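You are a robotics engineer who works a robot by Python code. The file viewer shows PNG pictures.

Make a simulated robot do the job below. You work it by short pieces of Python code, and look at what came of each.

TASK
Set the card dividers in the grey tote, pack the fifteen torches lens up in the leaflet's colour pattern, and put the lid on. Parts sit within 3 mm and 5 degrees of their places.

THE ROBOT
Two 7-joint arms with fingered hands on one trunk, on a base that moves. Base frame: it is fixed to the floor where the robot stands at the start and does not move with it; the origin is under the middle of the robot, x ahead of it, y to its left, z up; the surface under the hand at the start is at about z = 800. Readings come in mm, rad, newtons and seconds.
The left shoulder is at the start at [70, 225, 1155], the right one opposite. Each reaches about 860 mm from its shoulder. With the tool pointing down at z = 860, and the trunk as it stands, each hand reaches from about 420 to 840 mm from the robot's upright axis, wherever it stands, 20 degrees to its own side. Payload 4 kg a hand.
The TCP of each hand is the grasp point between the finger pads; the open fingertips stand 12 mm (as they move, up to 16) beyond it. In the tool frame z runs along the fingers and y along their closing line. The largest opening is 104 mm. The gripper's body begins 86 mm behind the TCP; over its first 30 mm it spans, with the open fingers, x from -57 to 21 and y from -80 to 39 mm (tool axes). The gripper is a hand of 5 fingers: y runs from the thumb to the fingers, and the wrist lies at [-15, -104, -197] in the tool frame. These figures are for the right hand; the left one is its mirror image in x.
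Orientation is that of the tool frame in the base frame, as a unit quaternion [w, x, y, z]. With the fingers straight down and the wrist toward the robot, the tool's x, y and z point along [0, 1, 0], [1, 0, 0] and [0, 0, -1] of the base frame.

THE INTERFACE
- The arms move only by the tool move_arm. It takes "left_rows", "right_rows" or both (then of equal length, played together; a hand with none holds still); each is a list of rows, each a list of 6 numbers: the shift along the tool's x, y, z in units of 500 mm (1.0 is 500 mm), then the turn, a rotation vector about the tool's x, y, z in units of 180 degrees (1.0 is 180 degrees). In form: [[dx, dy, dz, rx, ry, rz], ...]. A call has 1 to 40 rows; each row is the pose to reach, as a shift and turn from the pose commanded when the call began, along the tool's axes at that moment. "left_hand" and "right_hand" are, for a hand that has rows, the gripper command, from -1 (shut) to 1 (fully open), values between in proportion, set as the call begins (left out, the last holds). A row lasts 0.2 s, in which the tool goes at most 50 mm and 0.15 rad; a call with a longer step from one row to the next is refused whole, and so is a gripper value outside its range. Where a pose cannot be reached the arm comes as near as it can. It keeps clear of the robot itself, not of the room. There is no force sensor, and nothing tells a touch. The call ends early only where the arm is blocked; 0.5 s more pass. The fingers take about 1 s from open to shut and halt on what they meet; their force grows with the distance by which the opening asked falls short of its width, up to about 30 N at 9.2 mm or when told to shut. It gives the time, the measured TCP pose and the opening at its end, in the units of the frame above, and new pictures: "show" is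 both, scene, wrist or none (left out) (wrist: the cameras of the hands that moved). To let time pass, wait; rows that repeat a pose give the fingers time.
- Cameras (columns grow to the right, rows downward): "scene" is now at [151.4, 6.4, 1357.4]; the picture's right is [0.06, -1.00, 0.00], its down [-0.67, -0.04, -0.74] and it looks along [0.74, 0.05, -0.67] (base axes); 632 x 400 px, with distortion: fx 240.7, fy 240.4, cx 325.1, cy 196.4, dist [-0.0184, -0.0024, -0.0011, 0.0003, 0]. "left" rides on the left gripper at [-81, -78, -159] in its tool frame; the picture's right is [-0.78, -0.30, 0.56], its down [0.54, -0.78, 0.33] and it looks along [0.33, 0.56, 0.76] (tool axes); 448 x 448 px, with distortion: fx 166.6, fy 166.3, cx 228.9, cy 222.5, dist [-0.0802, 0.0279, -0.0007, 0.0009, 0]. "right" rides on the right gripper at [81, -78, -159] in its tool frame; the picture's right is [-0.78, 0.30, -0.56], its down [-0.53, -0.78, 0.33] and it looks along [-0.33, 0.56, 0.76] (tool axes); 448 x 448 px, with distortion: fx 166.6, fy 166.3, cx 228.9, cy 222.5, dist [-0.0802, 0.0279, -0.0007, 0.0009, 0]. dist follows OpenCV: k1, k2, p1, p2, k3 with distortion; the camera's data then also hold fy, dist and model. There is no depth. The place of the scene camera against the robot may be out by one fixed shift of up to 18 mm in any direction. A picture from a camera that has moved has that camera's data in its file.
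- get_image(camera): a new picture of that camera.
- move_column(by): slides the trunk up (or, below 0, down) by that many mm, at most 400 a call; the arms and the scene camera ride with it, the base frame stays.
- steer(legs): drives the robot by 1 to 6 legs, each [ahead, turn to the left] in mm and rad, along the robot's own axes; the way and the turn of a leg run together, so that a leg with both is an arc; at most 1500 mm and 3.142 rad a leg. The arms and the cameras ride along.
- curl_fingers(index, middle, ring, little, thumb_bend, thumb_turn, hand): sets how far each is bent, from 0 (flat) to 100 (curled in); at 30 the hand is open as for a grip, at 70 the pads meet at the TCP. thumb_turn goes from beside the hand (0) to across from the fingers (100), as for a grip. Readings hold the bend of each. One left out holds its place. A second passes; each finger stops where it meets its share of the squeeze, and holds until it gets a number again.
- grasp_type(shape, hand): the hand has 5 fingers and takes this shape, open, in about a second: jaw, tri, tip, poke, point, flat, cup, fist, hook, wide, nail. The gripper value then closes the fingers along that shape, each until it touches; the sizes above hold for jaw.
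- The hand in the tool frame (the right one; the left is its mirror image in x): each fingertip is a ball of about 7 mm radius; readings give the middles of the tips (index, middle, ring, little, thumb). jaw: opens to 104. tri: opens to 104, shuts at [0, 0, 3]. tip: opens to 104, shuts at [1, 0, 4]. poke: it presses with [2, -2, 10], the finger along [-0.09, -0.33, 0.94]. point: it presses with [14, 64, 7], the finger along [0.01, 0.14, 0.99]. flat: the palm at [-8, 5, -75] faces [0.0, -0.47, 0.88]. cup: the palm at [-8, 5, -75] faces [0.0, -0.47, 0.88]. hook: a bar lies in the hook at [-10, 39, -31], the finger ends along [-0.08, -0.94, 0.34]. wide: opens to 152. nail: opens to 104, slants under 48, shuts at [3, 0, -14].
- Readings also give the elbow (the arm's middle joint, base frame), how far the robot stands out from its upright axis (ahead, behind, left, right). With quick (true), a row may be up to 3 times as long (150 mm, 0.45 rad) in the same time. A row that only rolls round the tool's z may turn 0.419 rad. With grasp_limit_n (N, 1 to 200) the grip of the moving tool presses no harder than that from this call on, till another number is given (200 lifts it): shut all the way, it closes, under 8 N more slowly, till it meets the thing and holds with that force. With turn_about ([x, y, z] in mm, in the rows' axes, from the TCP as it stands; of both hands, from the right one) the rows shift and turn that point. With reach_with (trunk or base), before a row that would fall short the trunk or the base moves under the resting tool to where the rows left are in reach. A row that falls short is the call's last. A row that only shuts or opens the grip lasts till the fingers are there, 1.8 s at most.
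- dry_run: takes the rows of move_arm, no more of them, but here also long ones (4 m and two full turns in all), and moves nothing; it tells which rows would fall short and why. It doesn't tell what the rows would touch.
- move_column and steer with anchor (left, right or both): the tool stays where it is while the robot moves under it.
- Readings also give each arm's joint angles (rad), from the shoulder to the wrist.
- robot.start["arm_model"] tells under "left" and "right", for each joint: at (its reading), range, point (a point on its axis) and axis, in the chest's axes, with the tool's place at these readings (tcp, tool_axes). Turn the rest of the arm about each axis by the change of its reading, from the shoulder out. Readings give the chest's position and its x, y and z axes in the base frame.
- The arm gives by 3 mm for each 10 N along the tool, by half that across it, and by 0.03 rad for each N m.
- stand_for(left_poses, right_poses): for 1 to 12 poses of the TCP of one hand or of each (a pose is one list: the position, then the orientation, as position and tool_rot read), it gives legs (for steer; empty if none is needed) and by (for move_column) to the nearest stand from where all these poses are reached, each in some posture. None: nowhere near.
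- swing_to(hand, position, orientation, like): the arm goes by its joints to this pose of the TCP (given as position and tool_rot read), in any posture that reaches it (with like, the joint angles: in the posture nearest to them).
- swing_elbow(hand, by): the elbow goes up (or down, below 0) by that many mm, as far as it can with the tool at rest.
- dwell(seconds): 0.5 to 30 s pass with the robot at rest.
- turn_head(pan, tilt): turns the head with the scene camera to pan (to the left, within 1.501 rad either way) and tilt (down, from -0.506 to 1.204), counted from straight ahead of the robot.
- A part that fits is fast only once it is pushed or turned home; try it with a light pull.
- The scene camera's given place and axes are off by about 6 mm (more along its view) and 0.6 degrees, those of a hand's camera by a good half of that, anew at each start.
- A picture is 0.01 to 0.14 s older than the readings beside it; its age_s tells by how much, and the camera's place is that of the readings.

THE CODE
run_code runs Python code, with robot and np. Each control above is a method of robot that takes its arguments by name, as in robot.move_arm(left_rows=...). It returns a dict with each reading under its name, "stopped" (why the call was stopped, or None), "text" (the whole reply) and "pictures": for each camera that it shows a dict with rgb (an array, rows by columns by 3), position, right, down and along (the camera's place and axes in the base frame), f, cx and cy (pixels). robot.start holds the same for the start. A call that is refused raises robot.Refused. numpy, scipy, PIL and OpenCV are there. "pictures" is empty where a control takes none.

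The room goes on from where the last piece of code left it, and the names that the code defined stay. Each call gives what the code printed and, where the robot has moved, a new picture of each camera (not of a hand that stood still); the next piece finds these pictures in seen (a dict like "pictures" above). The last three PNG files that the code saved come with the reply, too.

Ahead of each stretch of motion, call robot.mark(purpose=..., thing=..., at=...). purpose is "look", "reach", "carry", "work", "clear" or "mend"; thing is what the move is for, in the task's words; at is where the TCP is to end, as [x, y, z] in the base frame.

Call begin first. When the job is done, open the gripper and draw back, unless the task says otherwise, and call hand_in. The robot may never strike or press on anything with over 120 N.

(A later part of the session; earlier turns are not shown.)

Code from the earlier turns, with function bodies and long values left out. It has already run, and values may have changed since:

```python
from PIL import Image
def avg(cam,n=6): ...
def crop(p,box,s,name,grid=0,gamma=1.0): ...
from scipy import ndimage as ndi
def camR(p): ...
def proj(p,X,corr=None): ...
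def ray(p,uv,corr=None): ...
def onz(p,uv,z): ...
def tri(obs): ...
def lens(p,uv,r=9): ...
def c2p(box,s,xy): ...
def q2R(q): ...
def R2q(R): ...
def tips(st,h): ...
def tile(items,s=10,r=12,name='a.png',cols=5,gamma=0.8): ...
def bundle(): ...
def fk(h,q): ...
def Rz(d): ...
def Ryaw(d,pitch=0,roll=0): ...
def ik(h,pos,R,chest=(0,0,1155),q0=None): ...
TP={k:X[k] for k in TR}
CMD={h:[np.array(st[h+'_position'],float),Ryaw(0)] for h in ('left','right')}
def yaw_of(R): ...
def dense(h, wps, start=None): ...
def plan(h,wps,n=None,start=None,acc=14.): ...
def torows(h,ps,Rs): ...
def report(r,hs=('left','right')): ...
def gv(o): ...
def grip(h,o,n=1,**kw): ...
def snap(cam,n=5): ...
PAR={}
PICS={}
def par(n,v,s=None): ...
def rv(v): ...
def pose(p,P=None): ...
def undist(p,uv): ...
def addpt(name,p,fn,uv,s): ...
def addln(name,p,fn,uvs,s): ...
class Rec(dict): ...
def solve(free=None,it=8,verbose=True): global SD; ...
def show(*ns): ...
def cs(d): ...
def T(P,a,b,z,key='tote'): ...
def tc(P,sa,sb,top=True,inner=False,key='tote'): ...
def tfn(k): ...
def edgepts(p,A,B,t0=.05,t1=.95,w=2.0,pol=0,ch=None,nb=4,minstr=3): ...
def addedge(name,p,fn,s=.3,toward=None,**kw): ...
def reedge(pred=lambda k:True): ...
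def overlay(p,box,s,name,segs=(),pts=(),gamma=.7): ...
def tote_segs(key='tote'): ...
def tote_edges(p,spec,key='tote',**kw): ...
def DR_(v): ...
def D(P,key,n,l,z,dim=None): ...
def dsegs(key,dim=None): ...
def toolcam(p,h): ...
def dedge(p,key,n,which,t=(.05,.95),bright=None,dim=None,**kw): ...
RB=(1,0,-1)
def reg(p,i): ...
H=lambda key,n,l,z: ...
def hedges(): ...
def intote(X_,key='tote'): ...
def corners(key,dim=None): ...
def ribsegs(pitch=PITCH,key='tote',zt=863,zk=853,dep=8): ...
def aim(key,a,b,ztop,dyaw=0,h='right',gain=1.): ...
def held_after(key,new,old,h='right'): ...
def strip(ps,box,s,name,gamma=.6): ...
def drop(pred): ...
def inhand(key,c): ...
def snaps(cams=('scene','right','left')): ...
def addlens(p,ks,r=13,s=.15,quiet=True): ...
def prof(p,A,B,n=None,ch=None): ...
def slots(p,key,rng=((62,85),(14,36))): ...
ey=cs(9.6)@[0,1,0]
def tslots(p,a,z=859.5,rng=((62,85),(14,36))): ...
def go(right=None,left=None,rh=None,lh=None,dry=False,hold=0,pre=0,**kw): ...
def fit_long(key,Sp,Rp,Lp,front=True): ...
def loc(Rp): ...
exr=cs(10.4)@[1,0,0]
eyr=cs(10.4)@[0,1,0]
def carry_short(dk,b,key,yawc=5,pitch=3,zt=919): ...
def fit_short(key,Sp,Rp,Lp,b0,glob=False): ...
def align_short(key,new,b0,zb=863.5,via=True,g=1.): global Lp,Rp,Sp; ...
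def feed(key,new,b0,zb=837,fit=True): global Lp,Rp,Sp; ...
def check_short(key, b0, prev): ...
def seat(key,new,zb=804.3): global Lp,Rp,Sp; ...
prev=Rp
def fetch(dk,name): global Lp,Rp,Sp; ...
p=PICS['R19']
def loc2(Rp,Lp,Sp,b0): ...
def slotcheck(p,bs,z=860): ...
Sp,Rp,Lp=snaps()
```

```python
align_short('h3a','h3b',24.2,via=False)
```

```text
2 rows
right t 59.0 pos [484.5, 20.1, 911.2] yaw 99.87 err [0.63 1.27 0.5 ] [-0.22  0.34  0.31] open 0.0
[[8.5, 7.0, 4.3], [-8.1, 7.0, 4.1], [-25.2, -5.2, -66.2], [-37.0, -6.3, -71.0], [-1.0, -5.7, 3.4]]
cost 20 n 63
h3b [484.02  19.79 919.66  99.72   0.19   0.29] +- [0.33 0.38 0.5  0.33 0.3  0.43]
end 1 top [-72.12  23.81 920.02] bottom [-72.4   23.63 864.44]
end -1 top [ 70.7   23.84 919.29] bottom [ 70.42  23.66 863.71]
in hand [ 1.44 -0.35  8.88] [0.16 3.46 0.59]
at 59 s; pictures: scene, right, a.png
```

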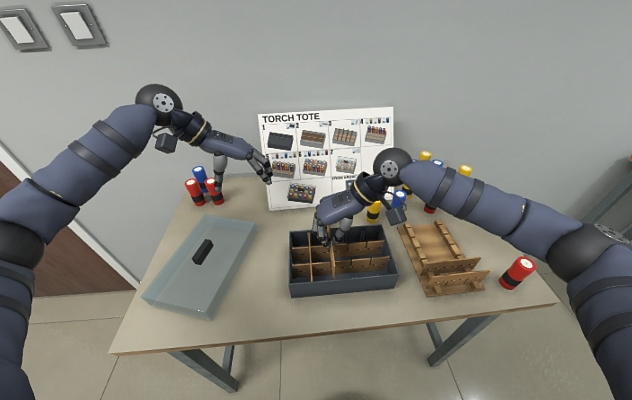

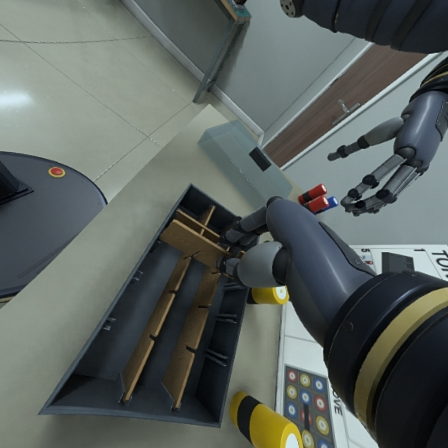

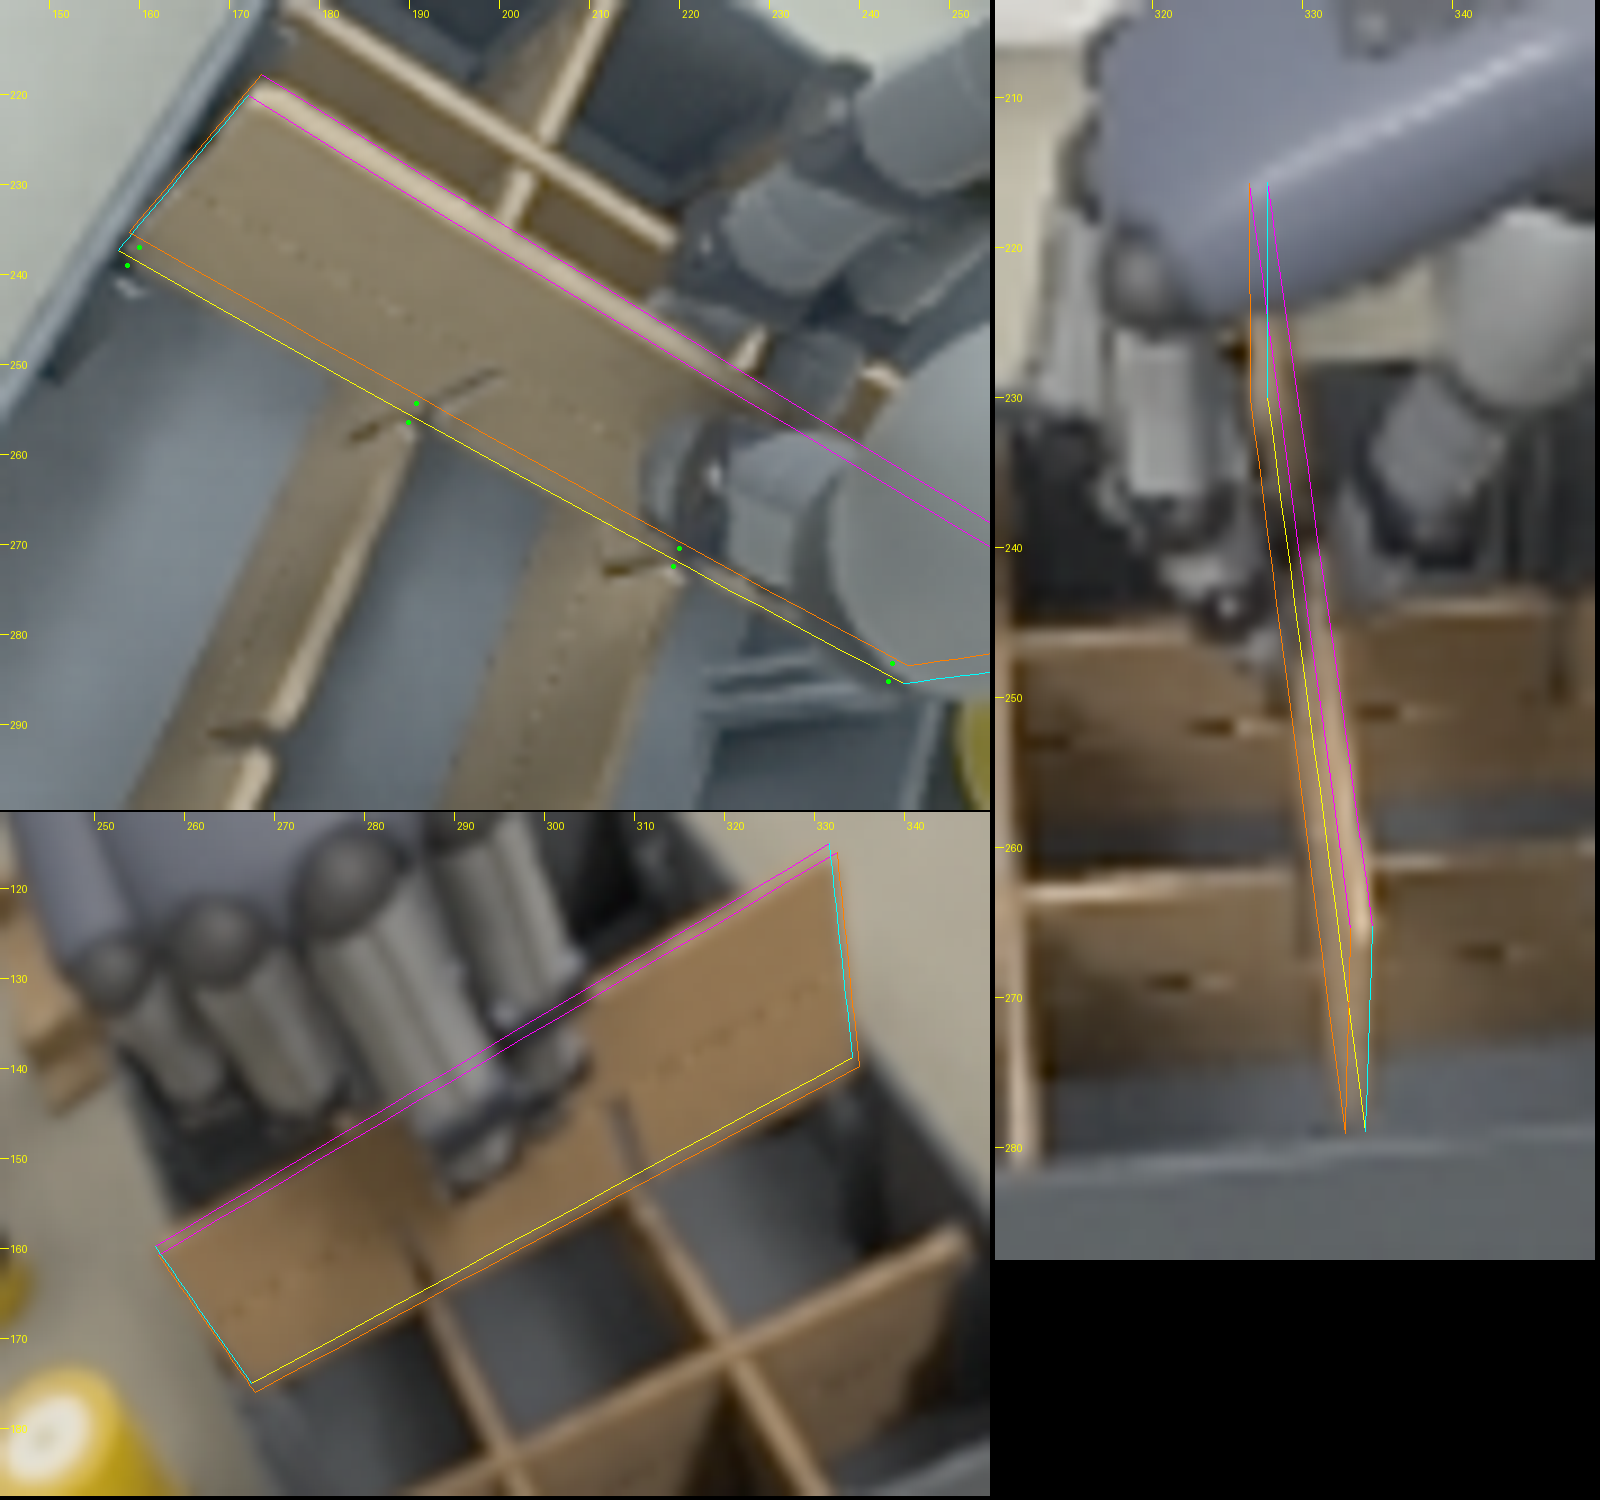

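```python
def shift_in_hand(key,ref,now):
    q=dict(ref); q['rgb']=now['rgb']; A,B=D(PAR,key,-1,1,0),D(PAR,key,-1,-1,0)
    u=proj(ref,np.array([A,B,A+ey*.5])); tg=u[1]-u[0]; pol=np.sign(np.array([-tg[1],tg[0]])@(u[2]-u[0]))
    e0=edgepts(ref,A,B,.06,.28,w=2,pol=pol,nb=2); e1=edgepts(q,A,B,.06,.28,w=3,pol=pol,nb=2)
    s=np.linalg.norm(np.array(e0)-np.array(e1),axis=1).max() if len(e0)==len(e1)==2 else 9; print('shift in hand px',s); return s
def insert_short(k,b0):
    ref=Rp; feed(k,k+'f',b0)
    if shift_in_hand(k,ref,Rp)<1.0:
        seat(k+'f',k+'s'); shift_in_hand(k,ref,Rp); check_short(k+'s',b0,ref)
    else: print('NOT FREE'); check_short(k+'f',b0,ref)
insert_short('h3b',24.3)
```

```text
4 rows
right t 60.1 pos [484.8, 20.5, 883.1] yaw 99.86 err [ 0.03  1.05 -0.53] [-0.23  0.45  0.31] open 0.0
[[8.5, 7.0, 4.3], [-8.1, 7.0, 4.1], [-25.2, -5.2, -66.2], [-37.0, -6.3, -71.0], [-1.0, -5.7, 3.4]]
shift in hand px 0.13135631775377762
4 rows
right t 61.1 pos [484.1, 20.7, 850.7] yaw 99.87 err [-0.67  1.25 -0.23] [-0.22  0.34  0.31] open 0.0
[[8.5, 7.0, 4.3], [-8.1, 7.0, 4.1], [-25.2, -5.2, -66.2], [-37.0, -6.3, -71.0], [-1.0, -5.7, 3.4]]
shift in hand px 0.1489885003415893
at 61 s; pictures: scene, right, a.png, b.png
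```

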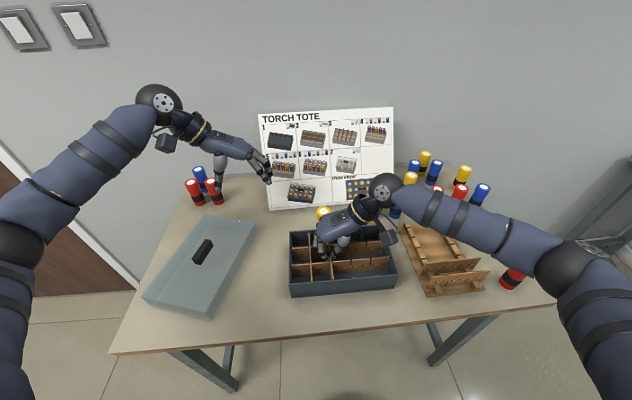

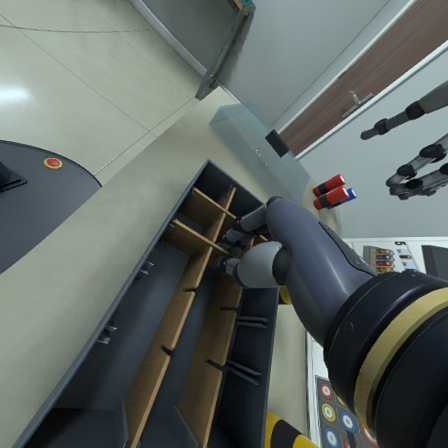

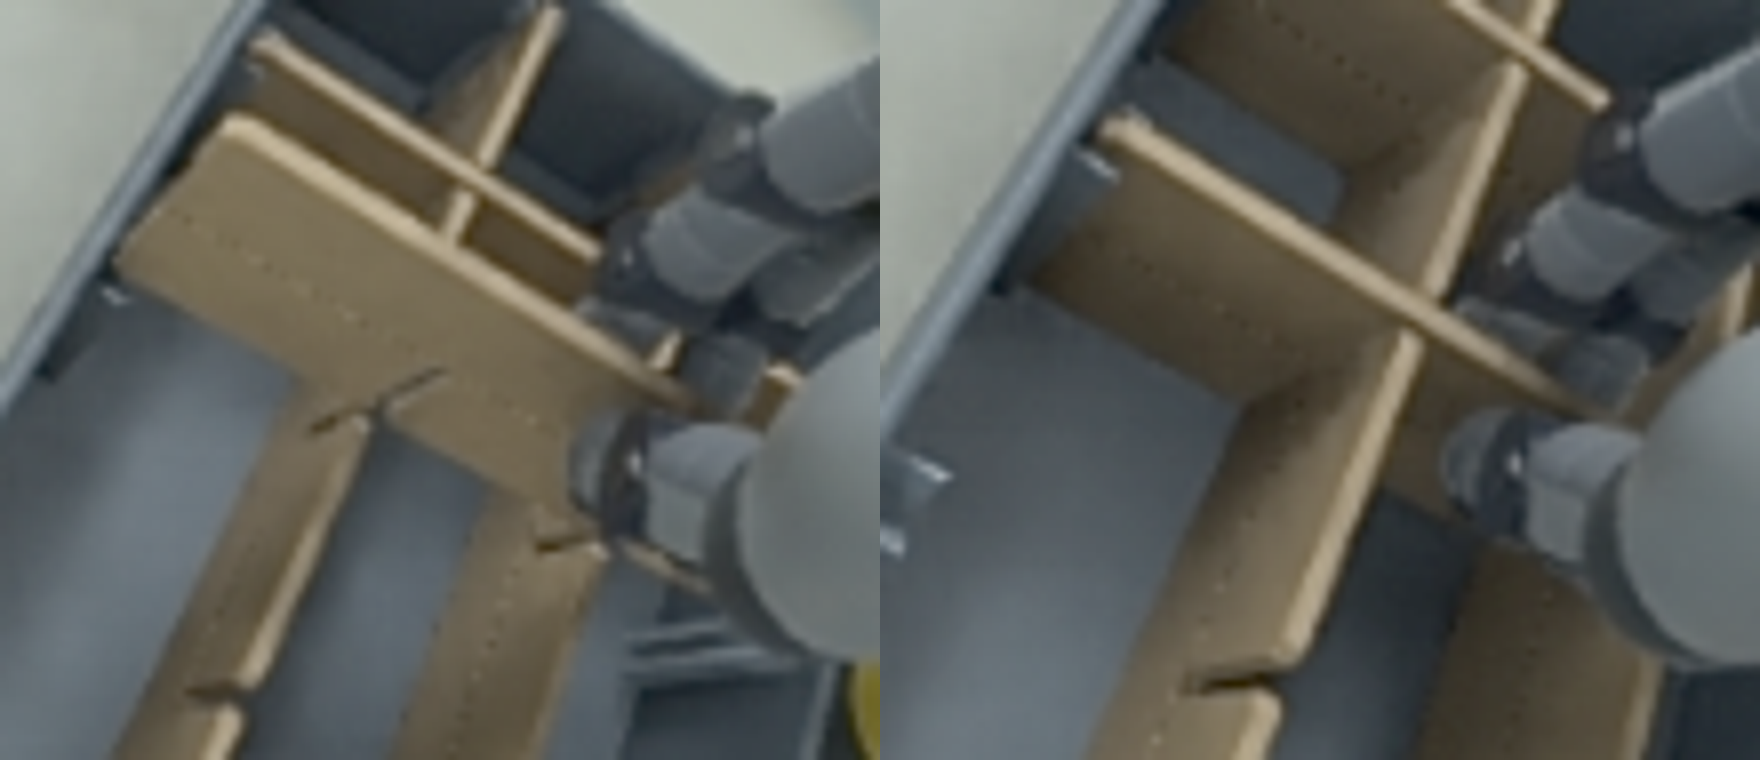

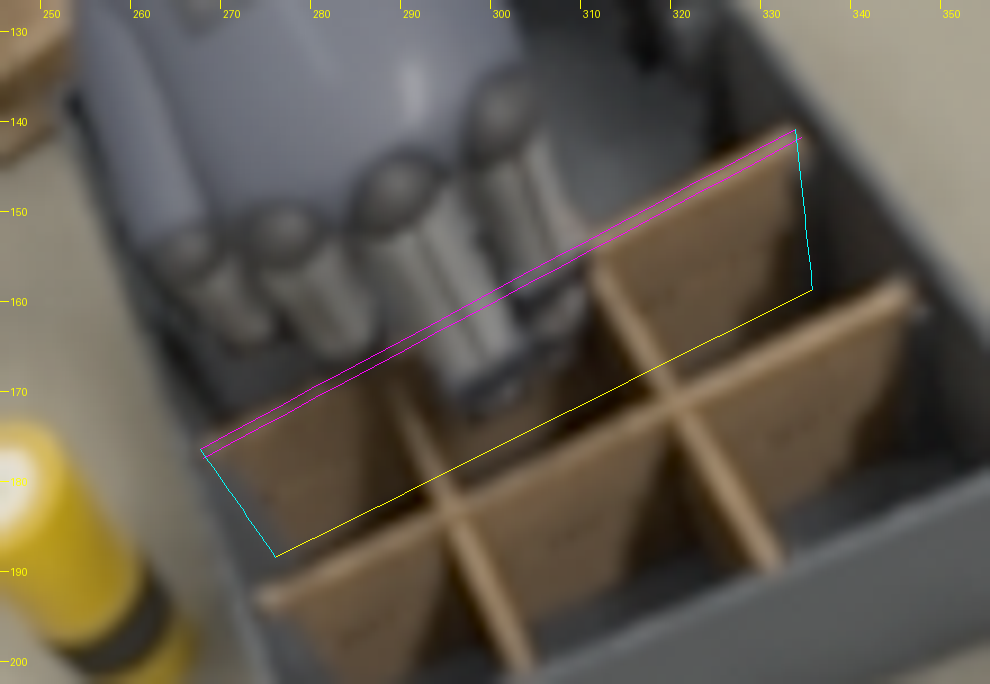

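```python
fetch('d4','third short card divider')
Image.open('a.png').save('c.png')
r=grip('right',0,grasp_limit_n=7)
carry_short('d4',-24.6,'h4a',yawc=0,pitch=2.7)
Sp,Rp,Lp=snaps(); fit_short('h4a',Sp,Rp,Lp,-24.6); slotcheck(Rp,(-24.5,-73.5))
```

```text
19 rows every row is in reach
19 rows
right t 66.6 pos [484.6, -278.9, 852.6] yaw 10.71 err [-0.32 -1.08 -0.52] [0.16 0.01 0.16] open 15.7
right t 67.7 pos [484.9, -279.2, 852.2] yaw 10.71 err [-0.02 -1.38 -0.92] [0.16 0.01 0.16] open 0.0
[69.0, 69.0, 97.0, 97.0, 70.0, 100.0] [[8.9, 8.2, 3.2], [-8.2, 8.9, 4.1], [-26.1, -7.1, -57.5], [-34.9, -8.1, -62.9], [-0.2, -5.4, 2.7]]
19 rows every row is in reach
19 rows
right t 72.0 pos [493.6, -28.4, 918.8] yaw 99.52 err [ 0.72 -0.58 -0.2 ] [ 0.16  0.13 -0.18] open 0.0
[[9.1, 6.8, 3.9], [-8.7, 7.5, 4.3], [-24.9, -5.2, -66.0], [-36.7, -5.9, -70.7], [-0.2, -5.4, 2.7]] [70.0, 70.0, 100.0, 100.0, 70.0, 100.0]
cost 19 n 65
h4a [493.02 -26.86 930.09 100.81  -0.32   0.94] +- [0.32 0.34 0.44 0.34 0.29 0.41]
end 1 top [-71.09 -25.06 931.26] bottom [-72.   -24.76 875.69]
end -1 top [ 71.69 -22.29 928.93] bottom [ 70.77 -22.   873.35]
in hand [ 1.45 -0.3  11.04] [1.1  2.38 0.99]
a -70 [[-29.5, -21.4], [-77.6, -71.2]] [-25.4, -74.4]
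a -24.5 [[-26.4, -23.2], [-74.6, -71.6]] [-24.8, -73.1]
a 24.5 [[-26.8, -21.2], [-74.9, -71.2]] [-24.0, -73.1]
a 70 [[-28.8, -16.1], [-81.3, -70.4]] [-22.5, -75.8]
at 72 s; pictures: scene, right, b.png, c.png, a.png
```

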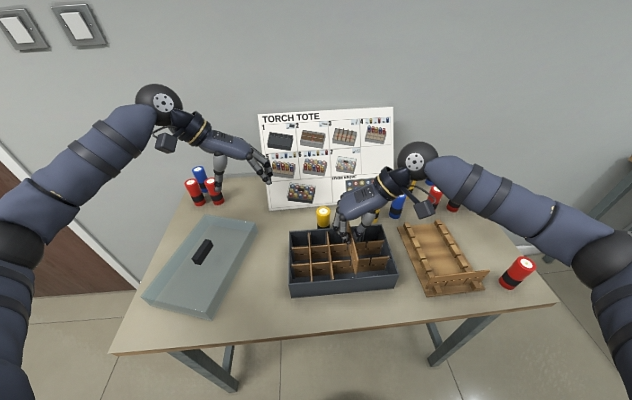

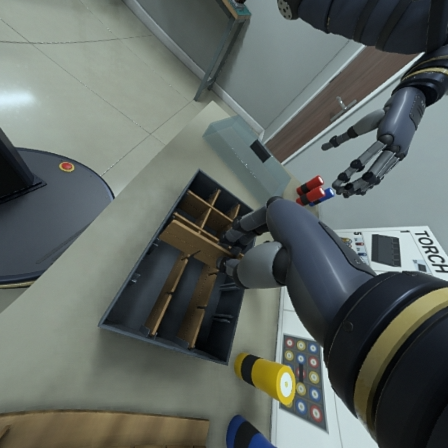

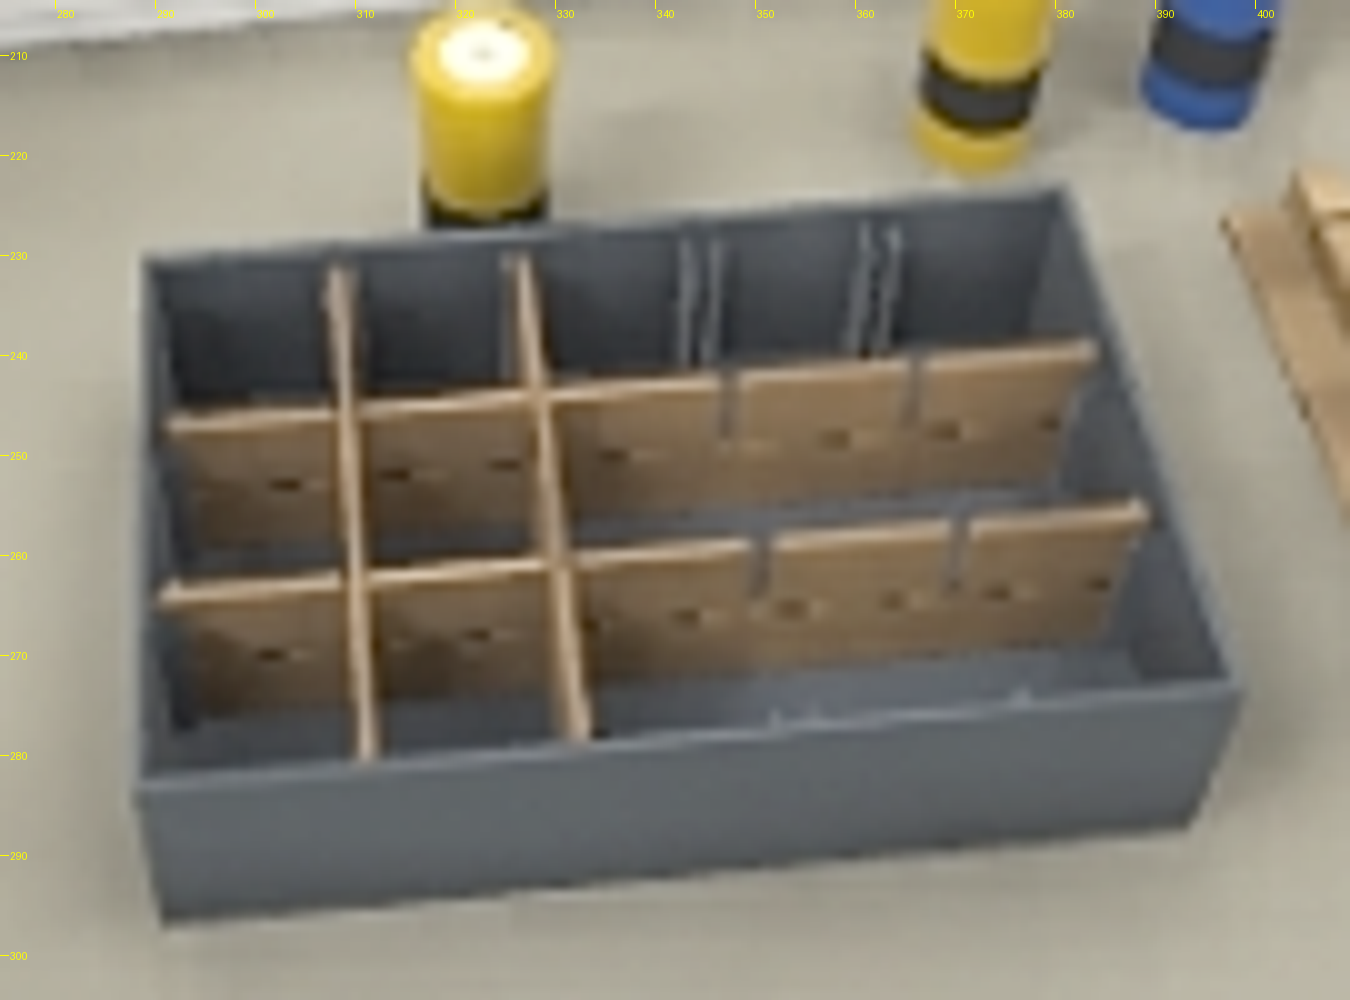

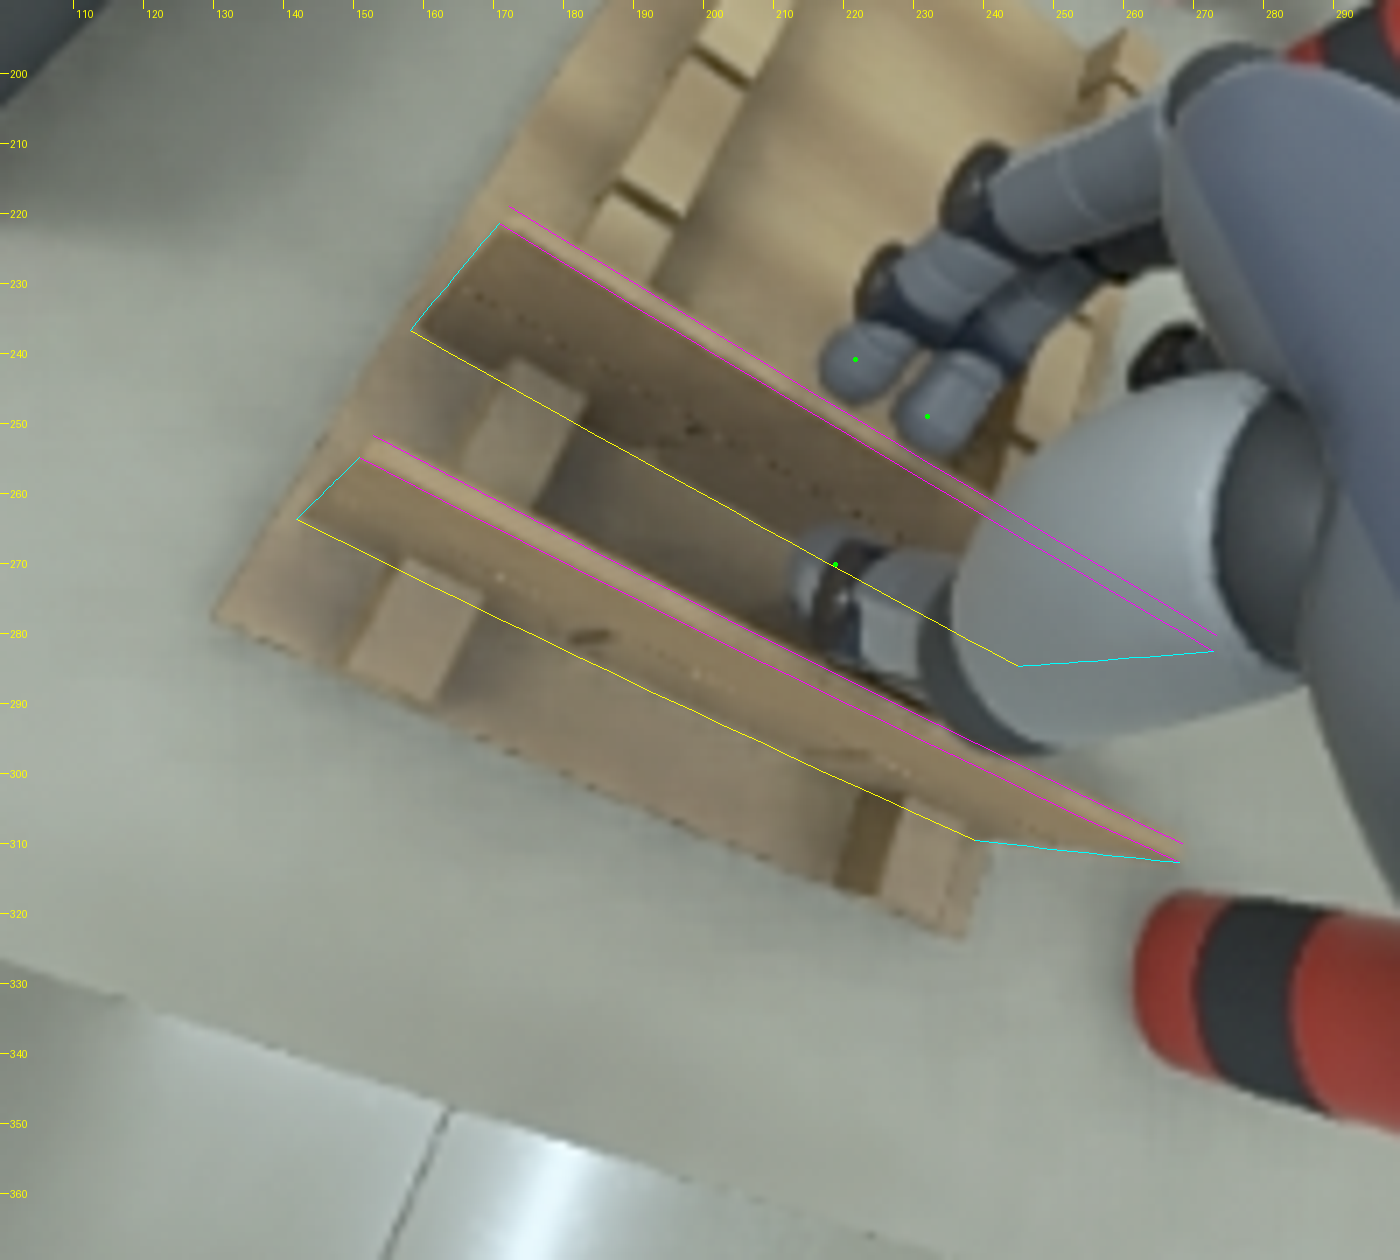

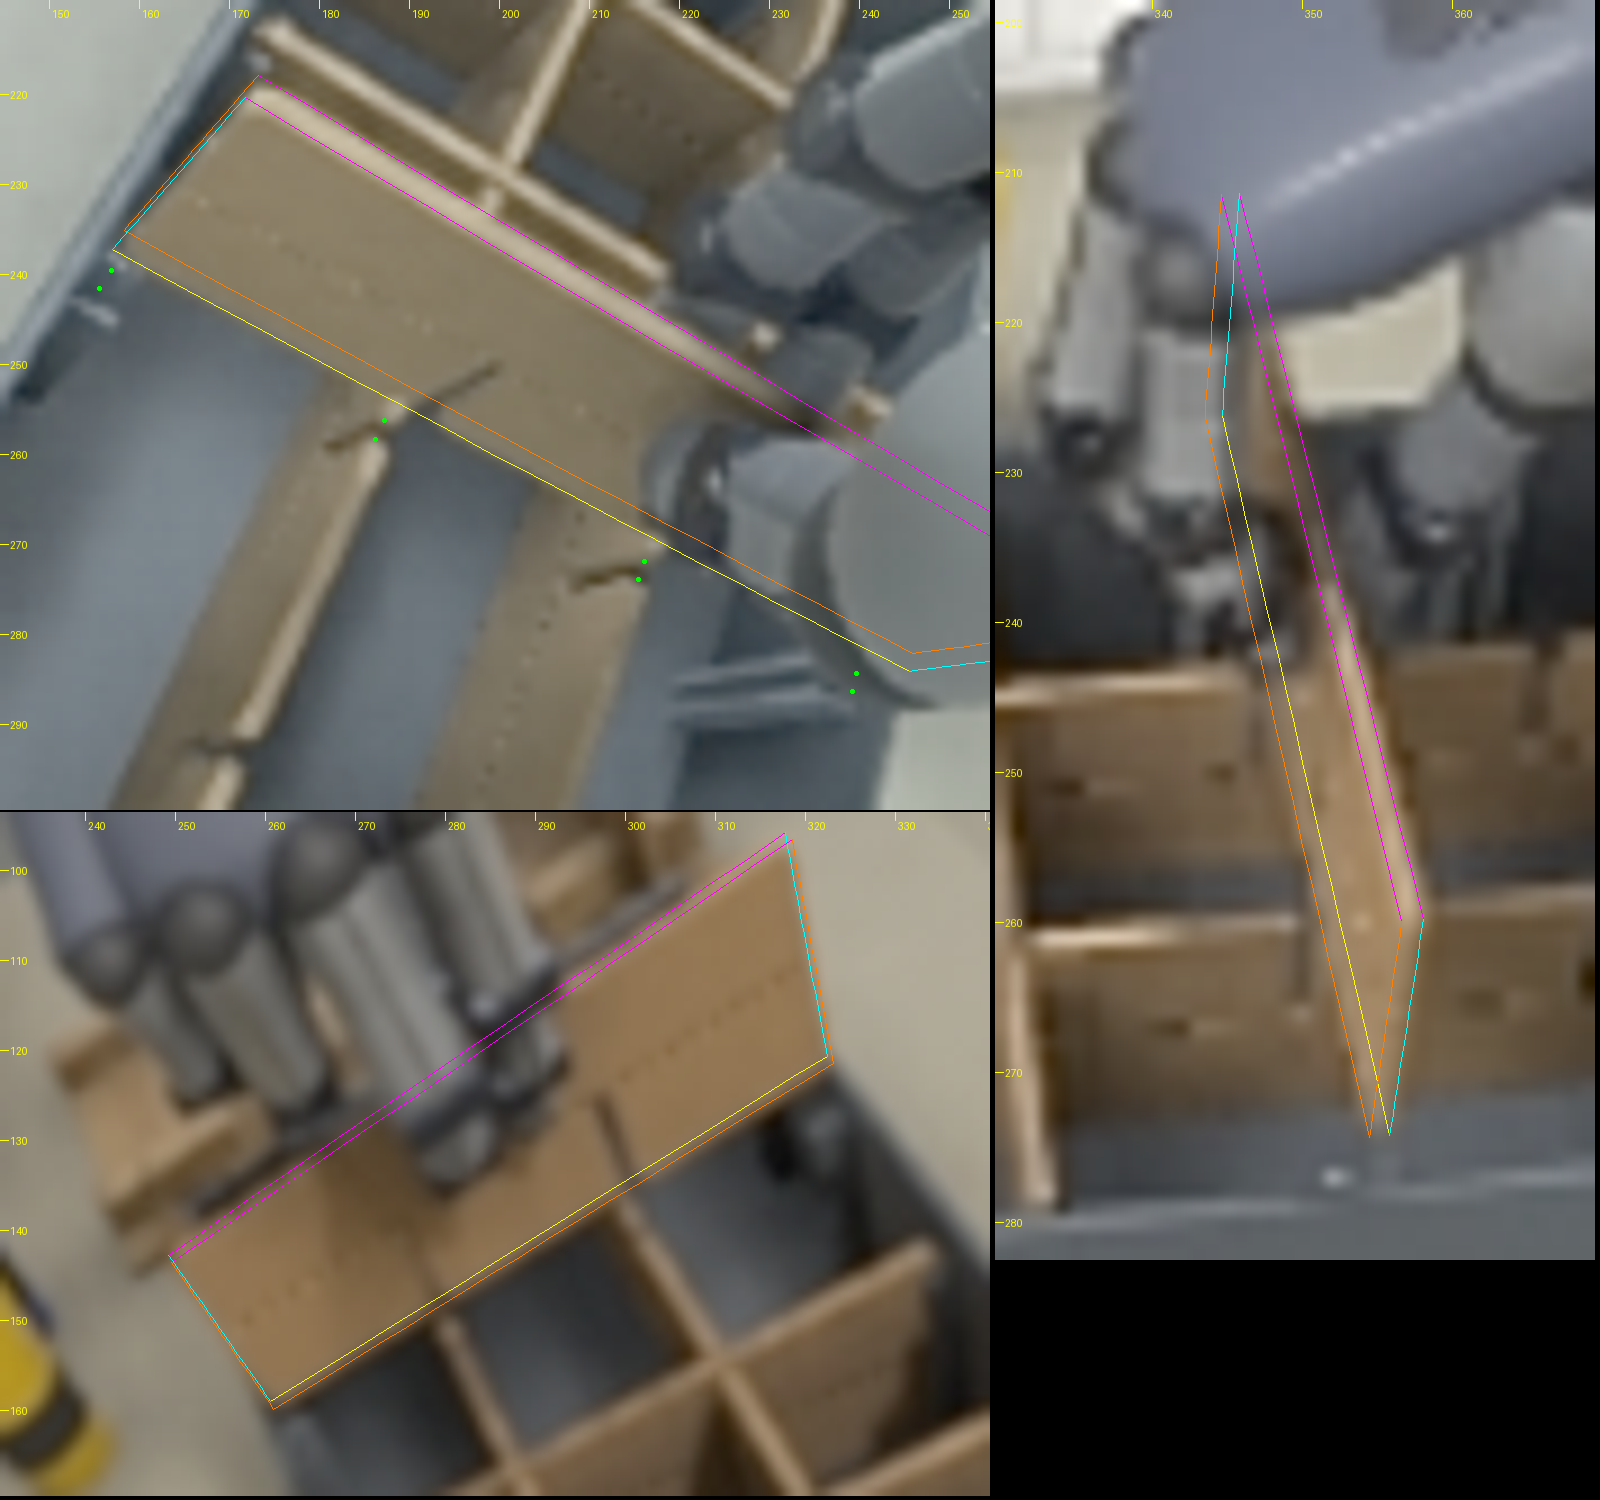

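```python
def aligned(key,b0):
    e=[intote(D(PAR,key,0,l,-1)) for l in (1,-1)]
    return max(abs(x[1]-b0) for x in e)<1.3 and abs(e[0][0]+e[1][0])/2<1.5 and abs(e[0][1]-e[1][1])<1.6
align_short('h4a','h4b',-24.6,via=False); Image.open('a.png').save('c.png')
if aligned('h4b',-24.6): insert_short('h4b',-24.6)
else: print('not aligned')
```

```text
2 rows
right t 72.7 pos [492.1, -29.5, 907.6] yaw 98.74 err [-0.81 -0.69 -0.21] [0.16 0.2  0.1 ] open 0.0
[[9.1, 6.8, 3.9], [-8.7, 7.5, 4.3], [-24.9, -5.2, -66.0], [-36.7, -5.9, -70.7], [-0.2, -5.4, 2.7]]
cost 24 n 65
h4b [492.17 -27.52 919.4  100.19  -0.27  -0.04] +- [0.32 0.34 0.46 0.34 0.29 0.42]
end 1 top [-72.06 -24.79 919.35] bottom [-72.02 -24.53 863.76]
end -1 top [ 70.75 -23.59 919.45] bottom [ 70.79 -23.33 863.87]
in hand [ 1.87  0.35 11.53] [1.58 2.11 0.97]
4 rows
right t 73.9 pos [494.6, -27.4, 880.2] yaw 98.85 err [ 1.    1.77 -0.79] [0.16 0.19 0.21] open 0.3
[[9.1, 6.8, 3.9], [-8.6, 7.1, 4.2], [-24.9, -5.2, -66.0], [-36.7, -5.9, -70.7], [-0.2, -5.4, 2.7]]
shift in hand px 0.5185266634079463
4 rows
right t 74.9 pos [494.2, -29.3, 848.6] yaw 98.74 err [ 0.6  -0.13  0.31] [0.16 0.2  0.1 ] open 0.4
[[9.1, 6.8, 3.9], [-8.6, 7.1, 4.2], [-24.9, -5.2, -66.0], [-36.7, -5.9, -70.7], [-0.2, -5.4, 2.7]]
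shift in hand px 0.6580209998568206
at 75 s; pictures: scene, right, c.png, a.png, b.png
```

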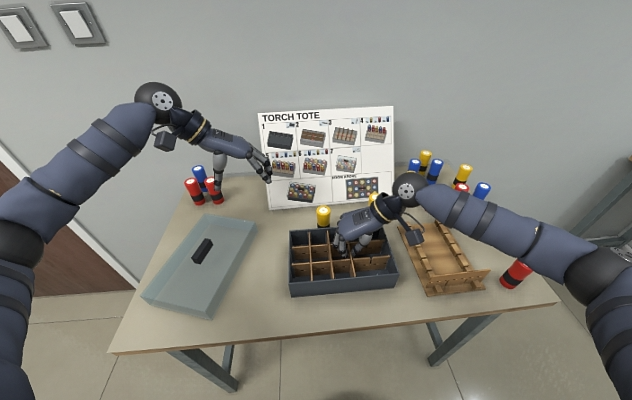

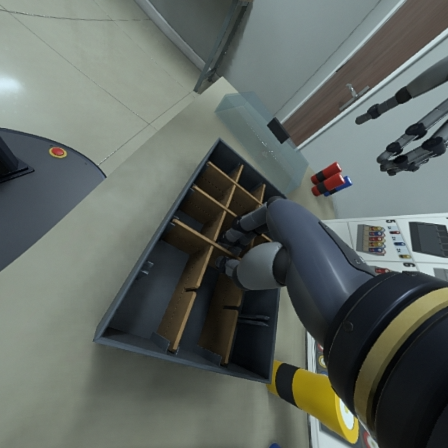

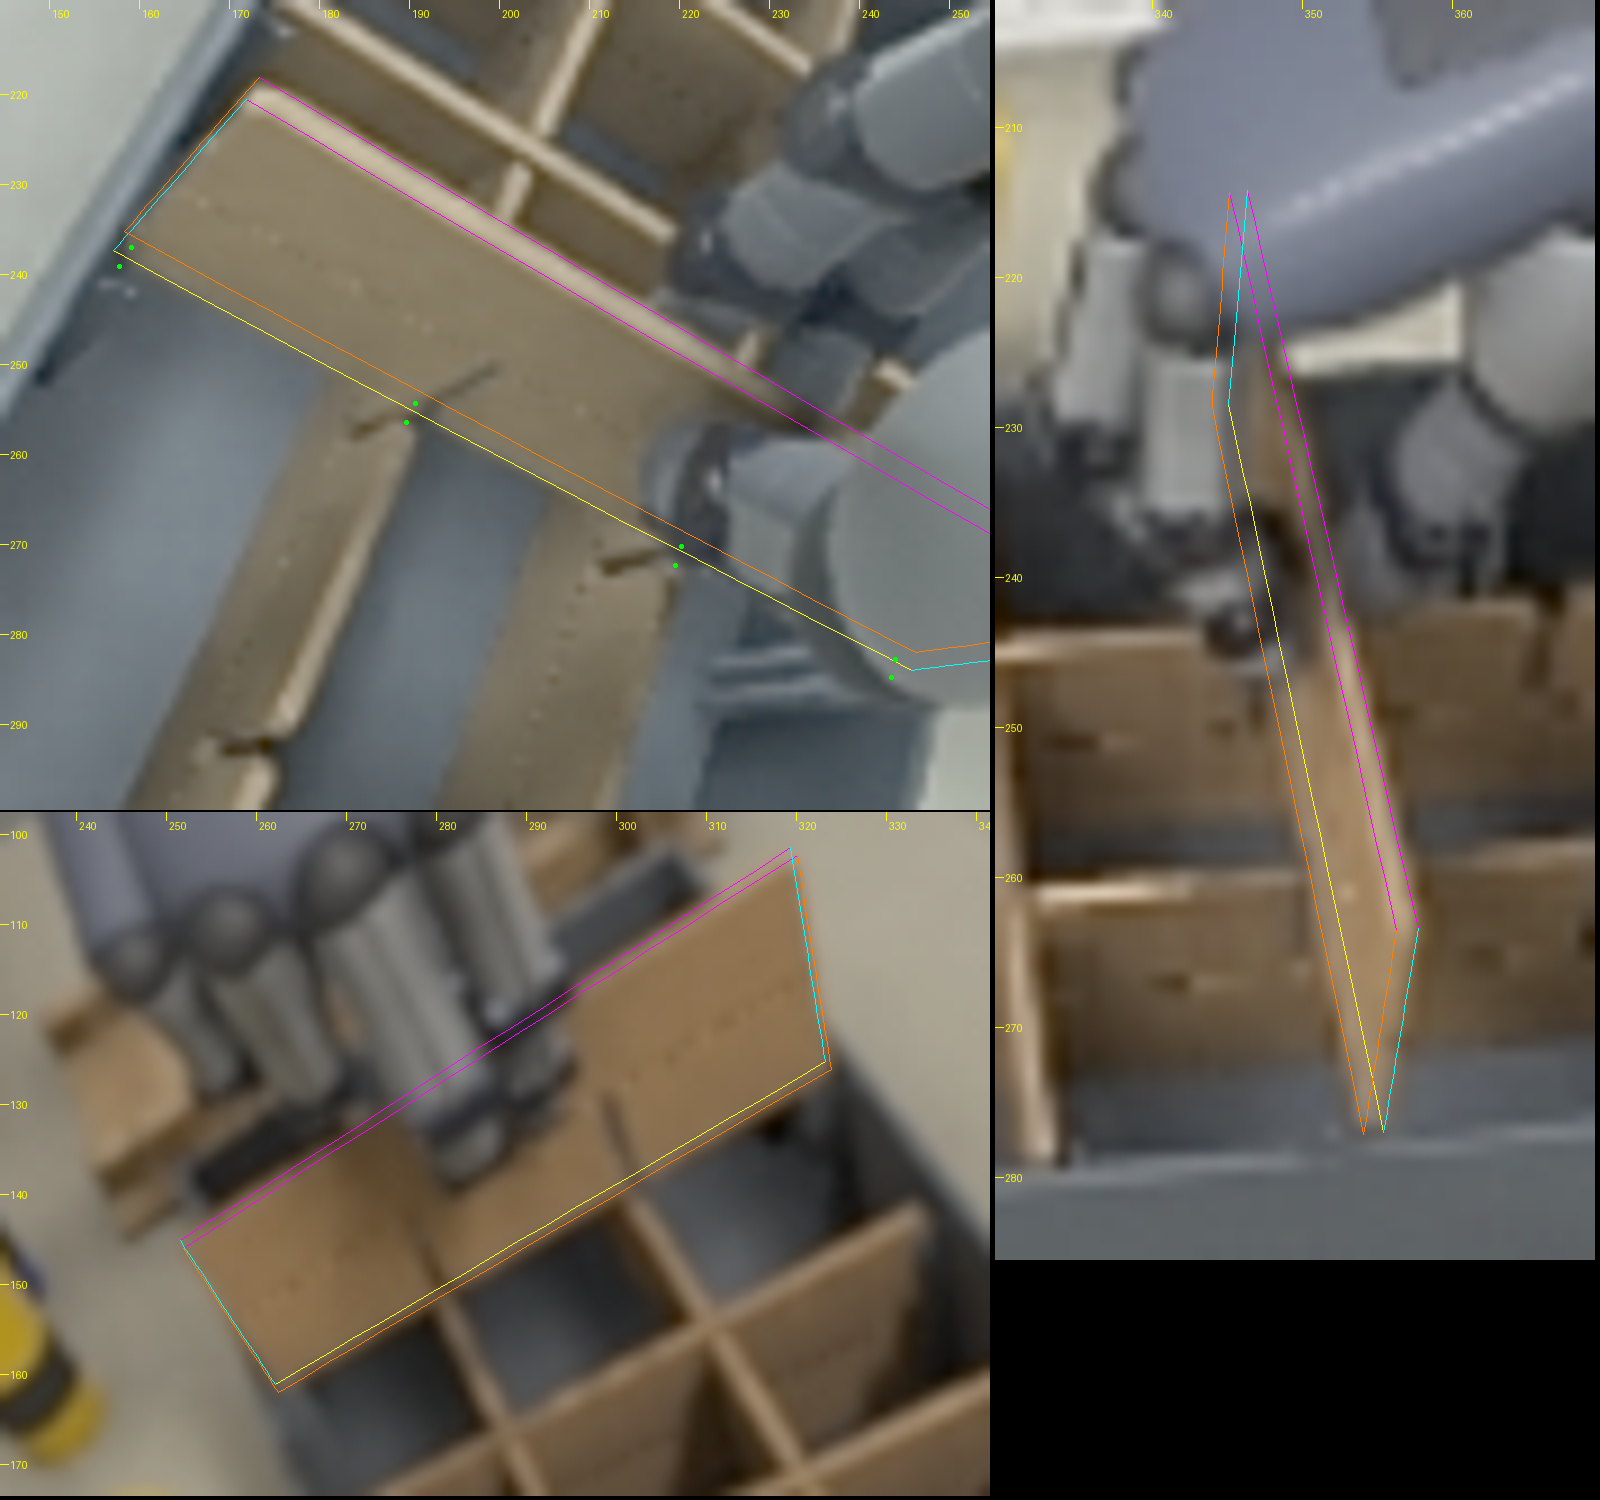

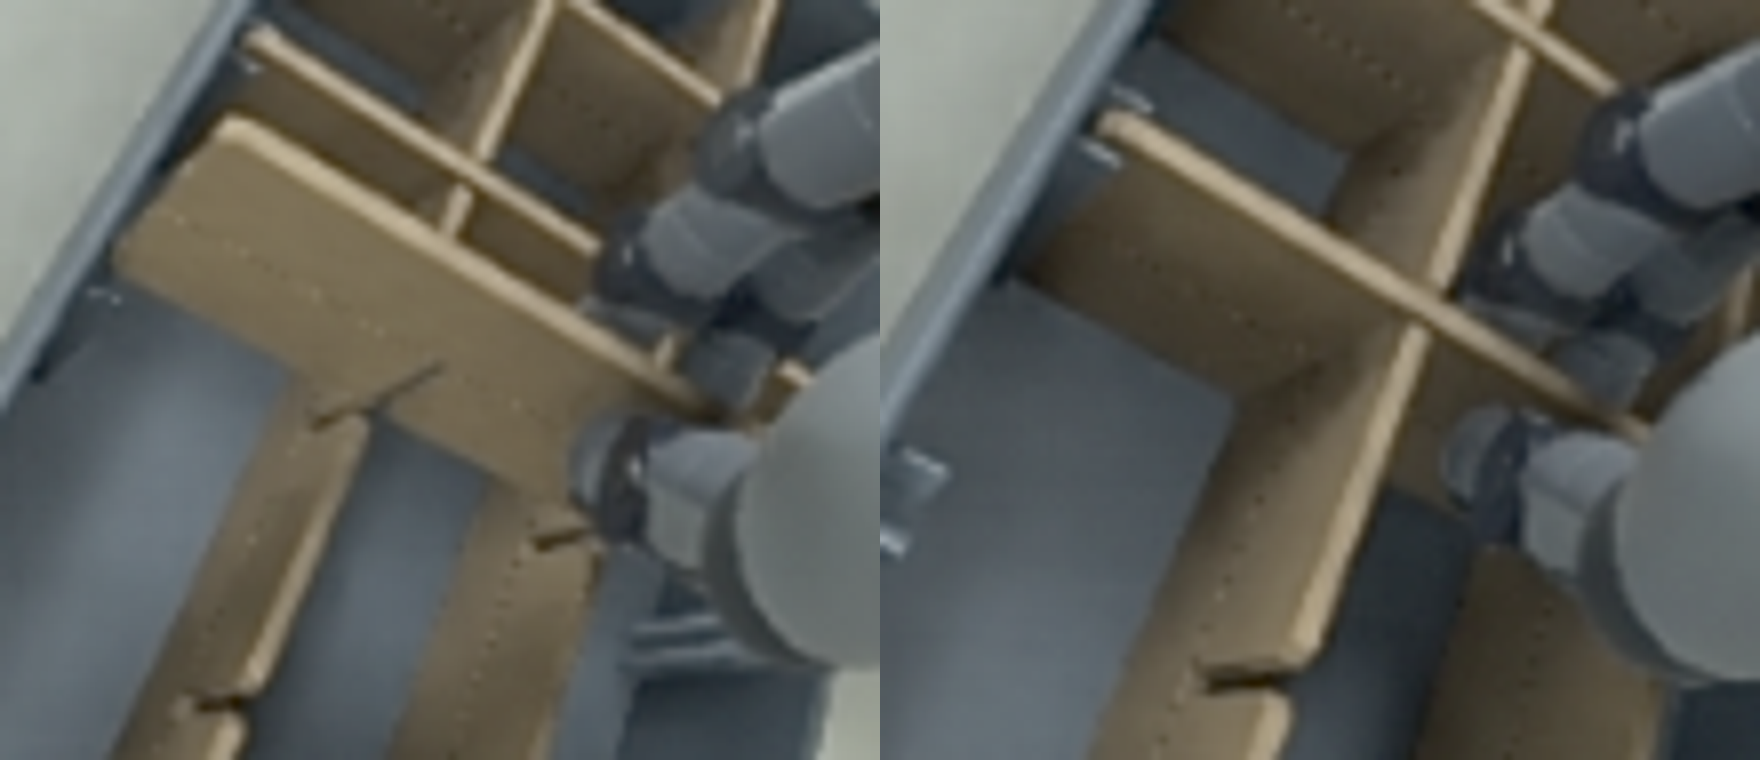

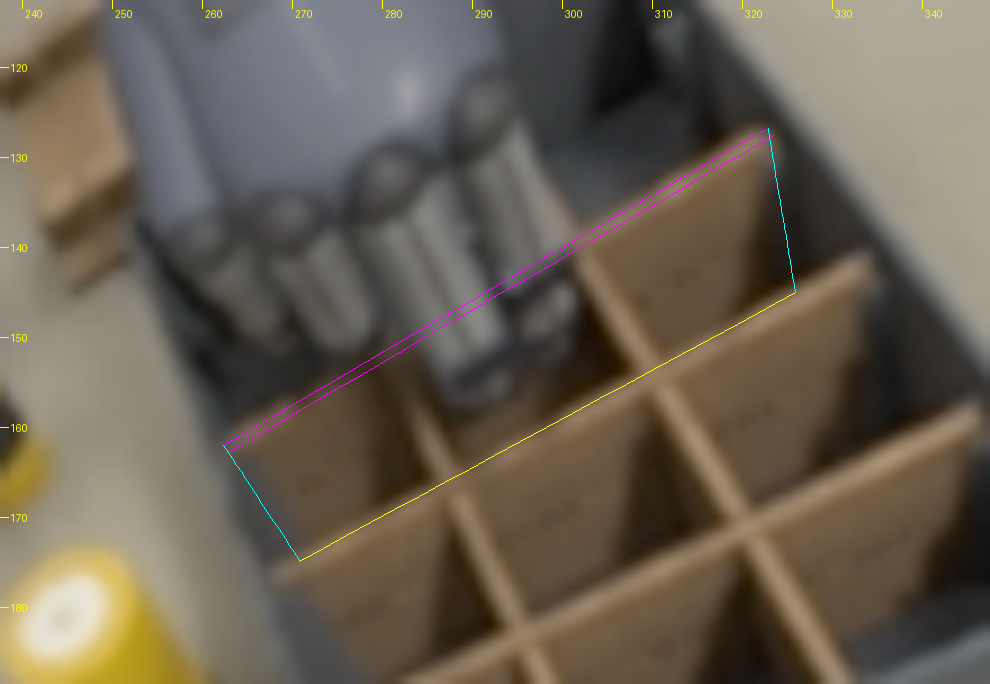

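```python
fetch('d5','last short card divider')
Image.open('a.png').save('c.png')
r=grip('right',0,grasp_limit_n=7)
carry_short('d5',-73.5,'h5a',yawc=-1,pitch=2.6)
Sp,Rp,Lp=snaps(); fit_short('h5a',Sp,Rp,Lp,-73.5); slotcheck(Rp,(-73.5,))
```

```text
19 rows every row is in reach
19 rows
right t 80.1 pos [449.4, -285.2, 852.5] yaw 10.87 err [-0.17 -0.15 -0.63] [ 0.18 -0.15  0.18] open 17.0
right t 81.6 pos [449.3, -285.3, 852.8] yaw 10.71 err [-0.27 -0.25 -0.33] [ 0.18 -0.15  0.01] open 0.0
[70.0, 70.0, 98.0, 99.0, 70.0, 100.0] [[8.8, 6.0, 3.3], [-9.5, 7.2, 3.1], [-24.9, -7.4, -60.3], [-35.0, -8.0, -65.6], [0.5, -7.3, 2.6]]
19 rows every row is in reach
19 rows
right t 85.9 pos [502.5, -75.3, 918.8] yaw 98.49 err [ 1.38  0.72 -0.2 ] [-0.07 -0.08 -0.22] open 0.0
[[9.1, 4.7, 3.3], [-8.9, 6.7, 3.4], [-24.8, -3.8, -65.4], [-36.9, -6.2, -71.0], [-0.1, -7.5, 3.8]] [70.0, 70.0, 100.0, 100.0, 70.0, 100.0]
cost 21 n 63
  big ('R35', 'teRt') [-1.48 -0.09 -0.04  0.09]
h5a [502.81 -73.69 928.02 105.85   2.48   2.06] +- [0.34 0.38 0.58 0.37 0.3  0.52]
end 1 top [-68.91 -79.01 930.59] bottom [-70.64 -81.62 875.09]
end -1 top [ 73.02 -63.96 925.45] bottom [ 71.29 -66.57 869.96]
in hand [ 2.45 -2.02  8.92] [7.16 5.06 2.39]
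a -70 [[-77.4, -69.4]] [-73.4]
a -24.5 [[-75.8, -73.2]] [-74.5]
a 24.5 [[-75.5, -77.6]] [-76.5]
a 70 [[-78.2, -66.3]] [-72.2]
at 86 s; pictures: scene, right, b.png, c.png, a.png
```

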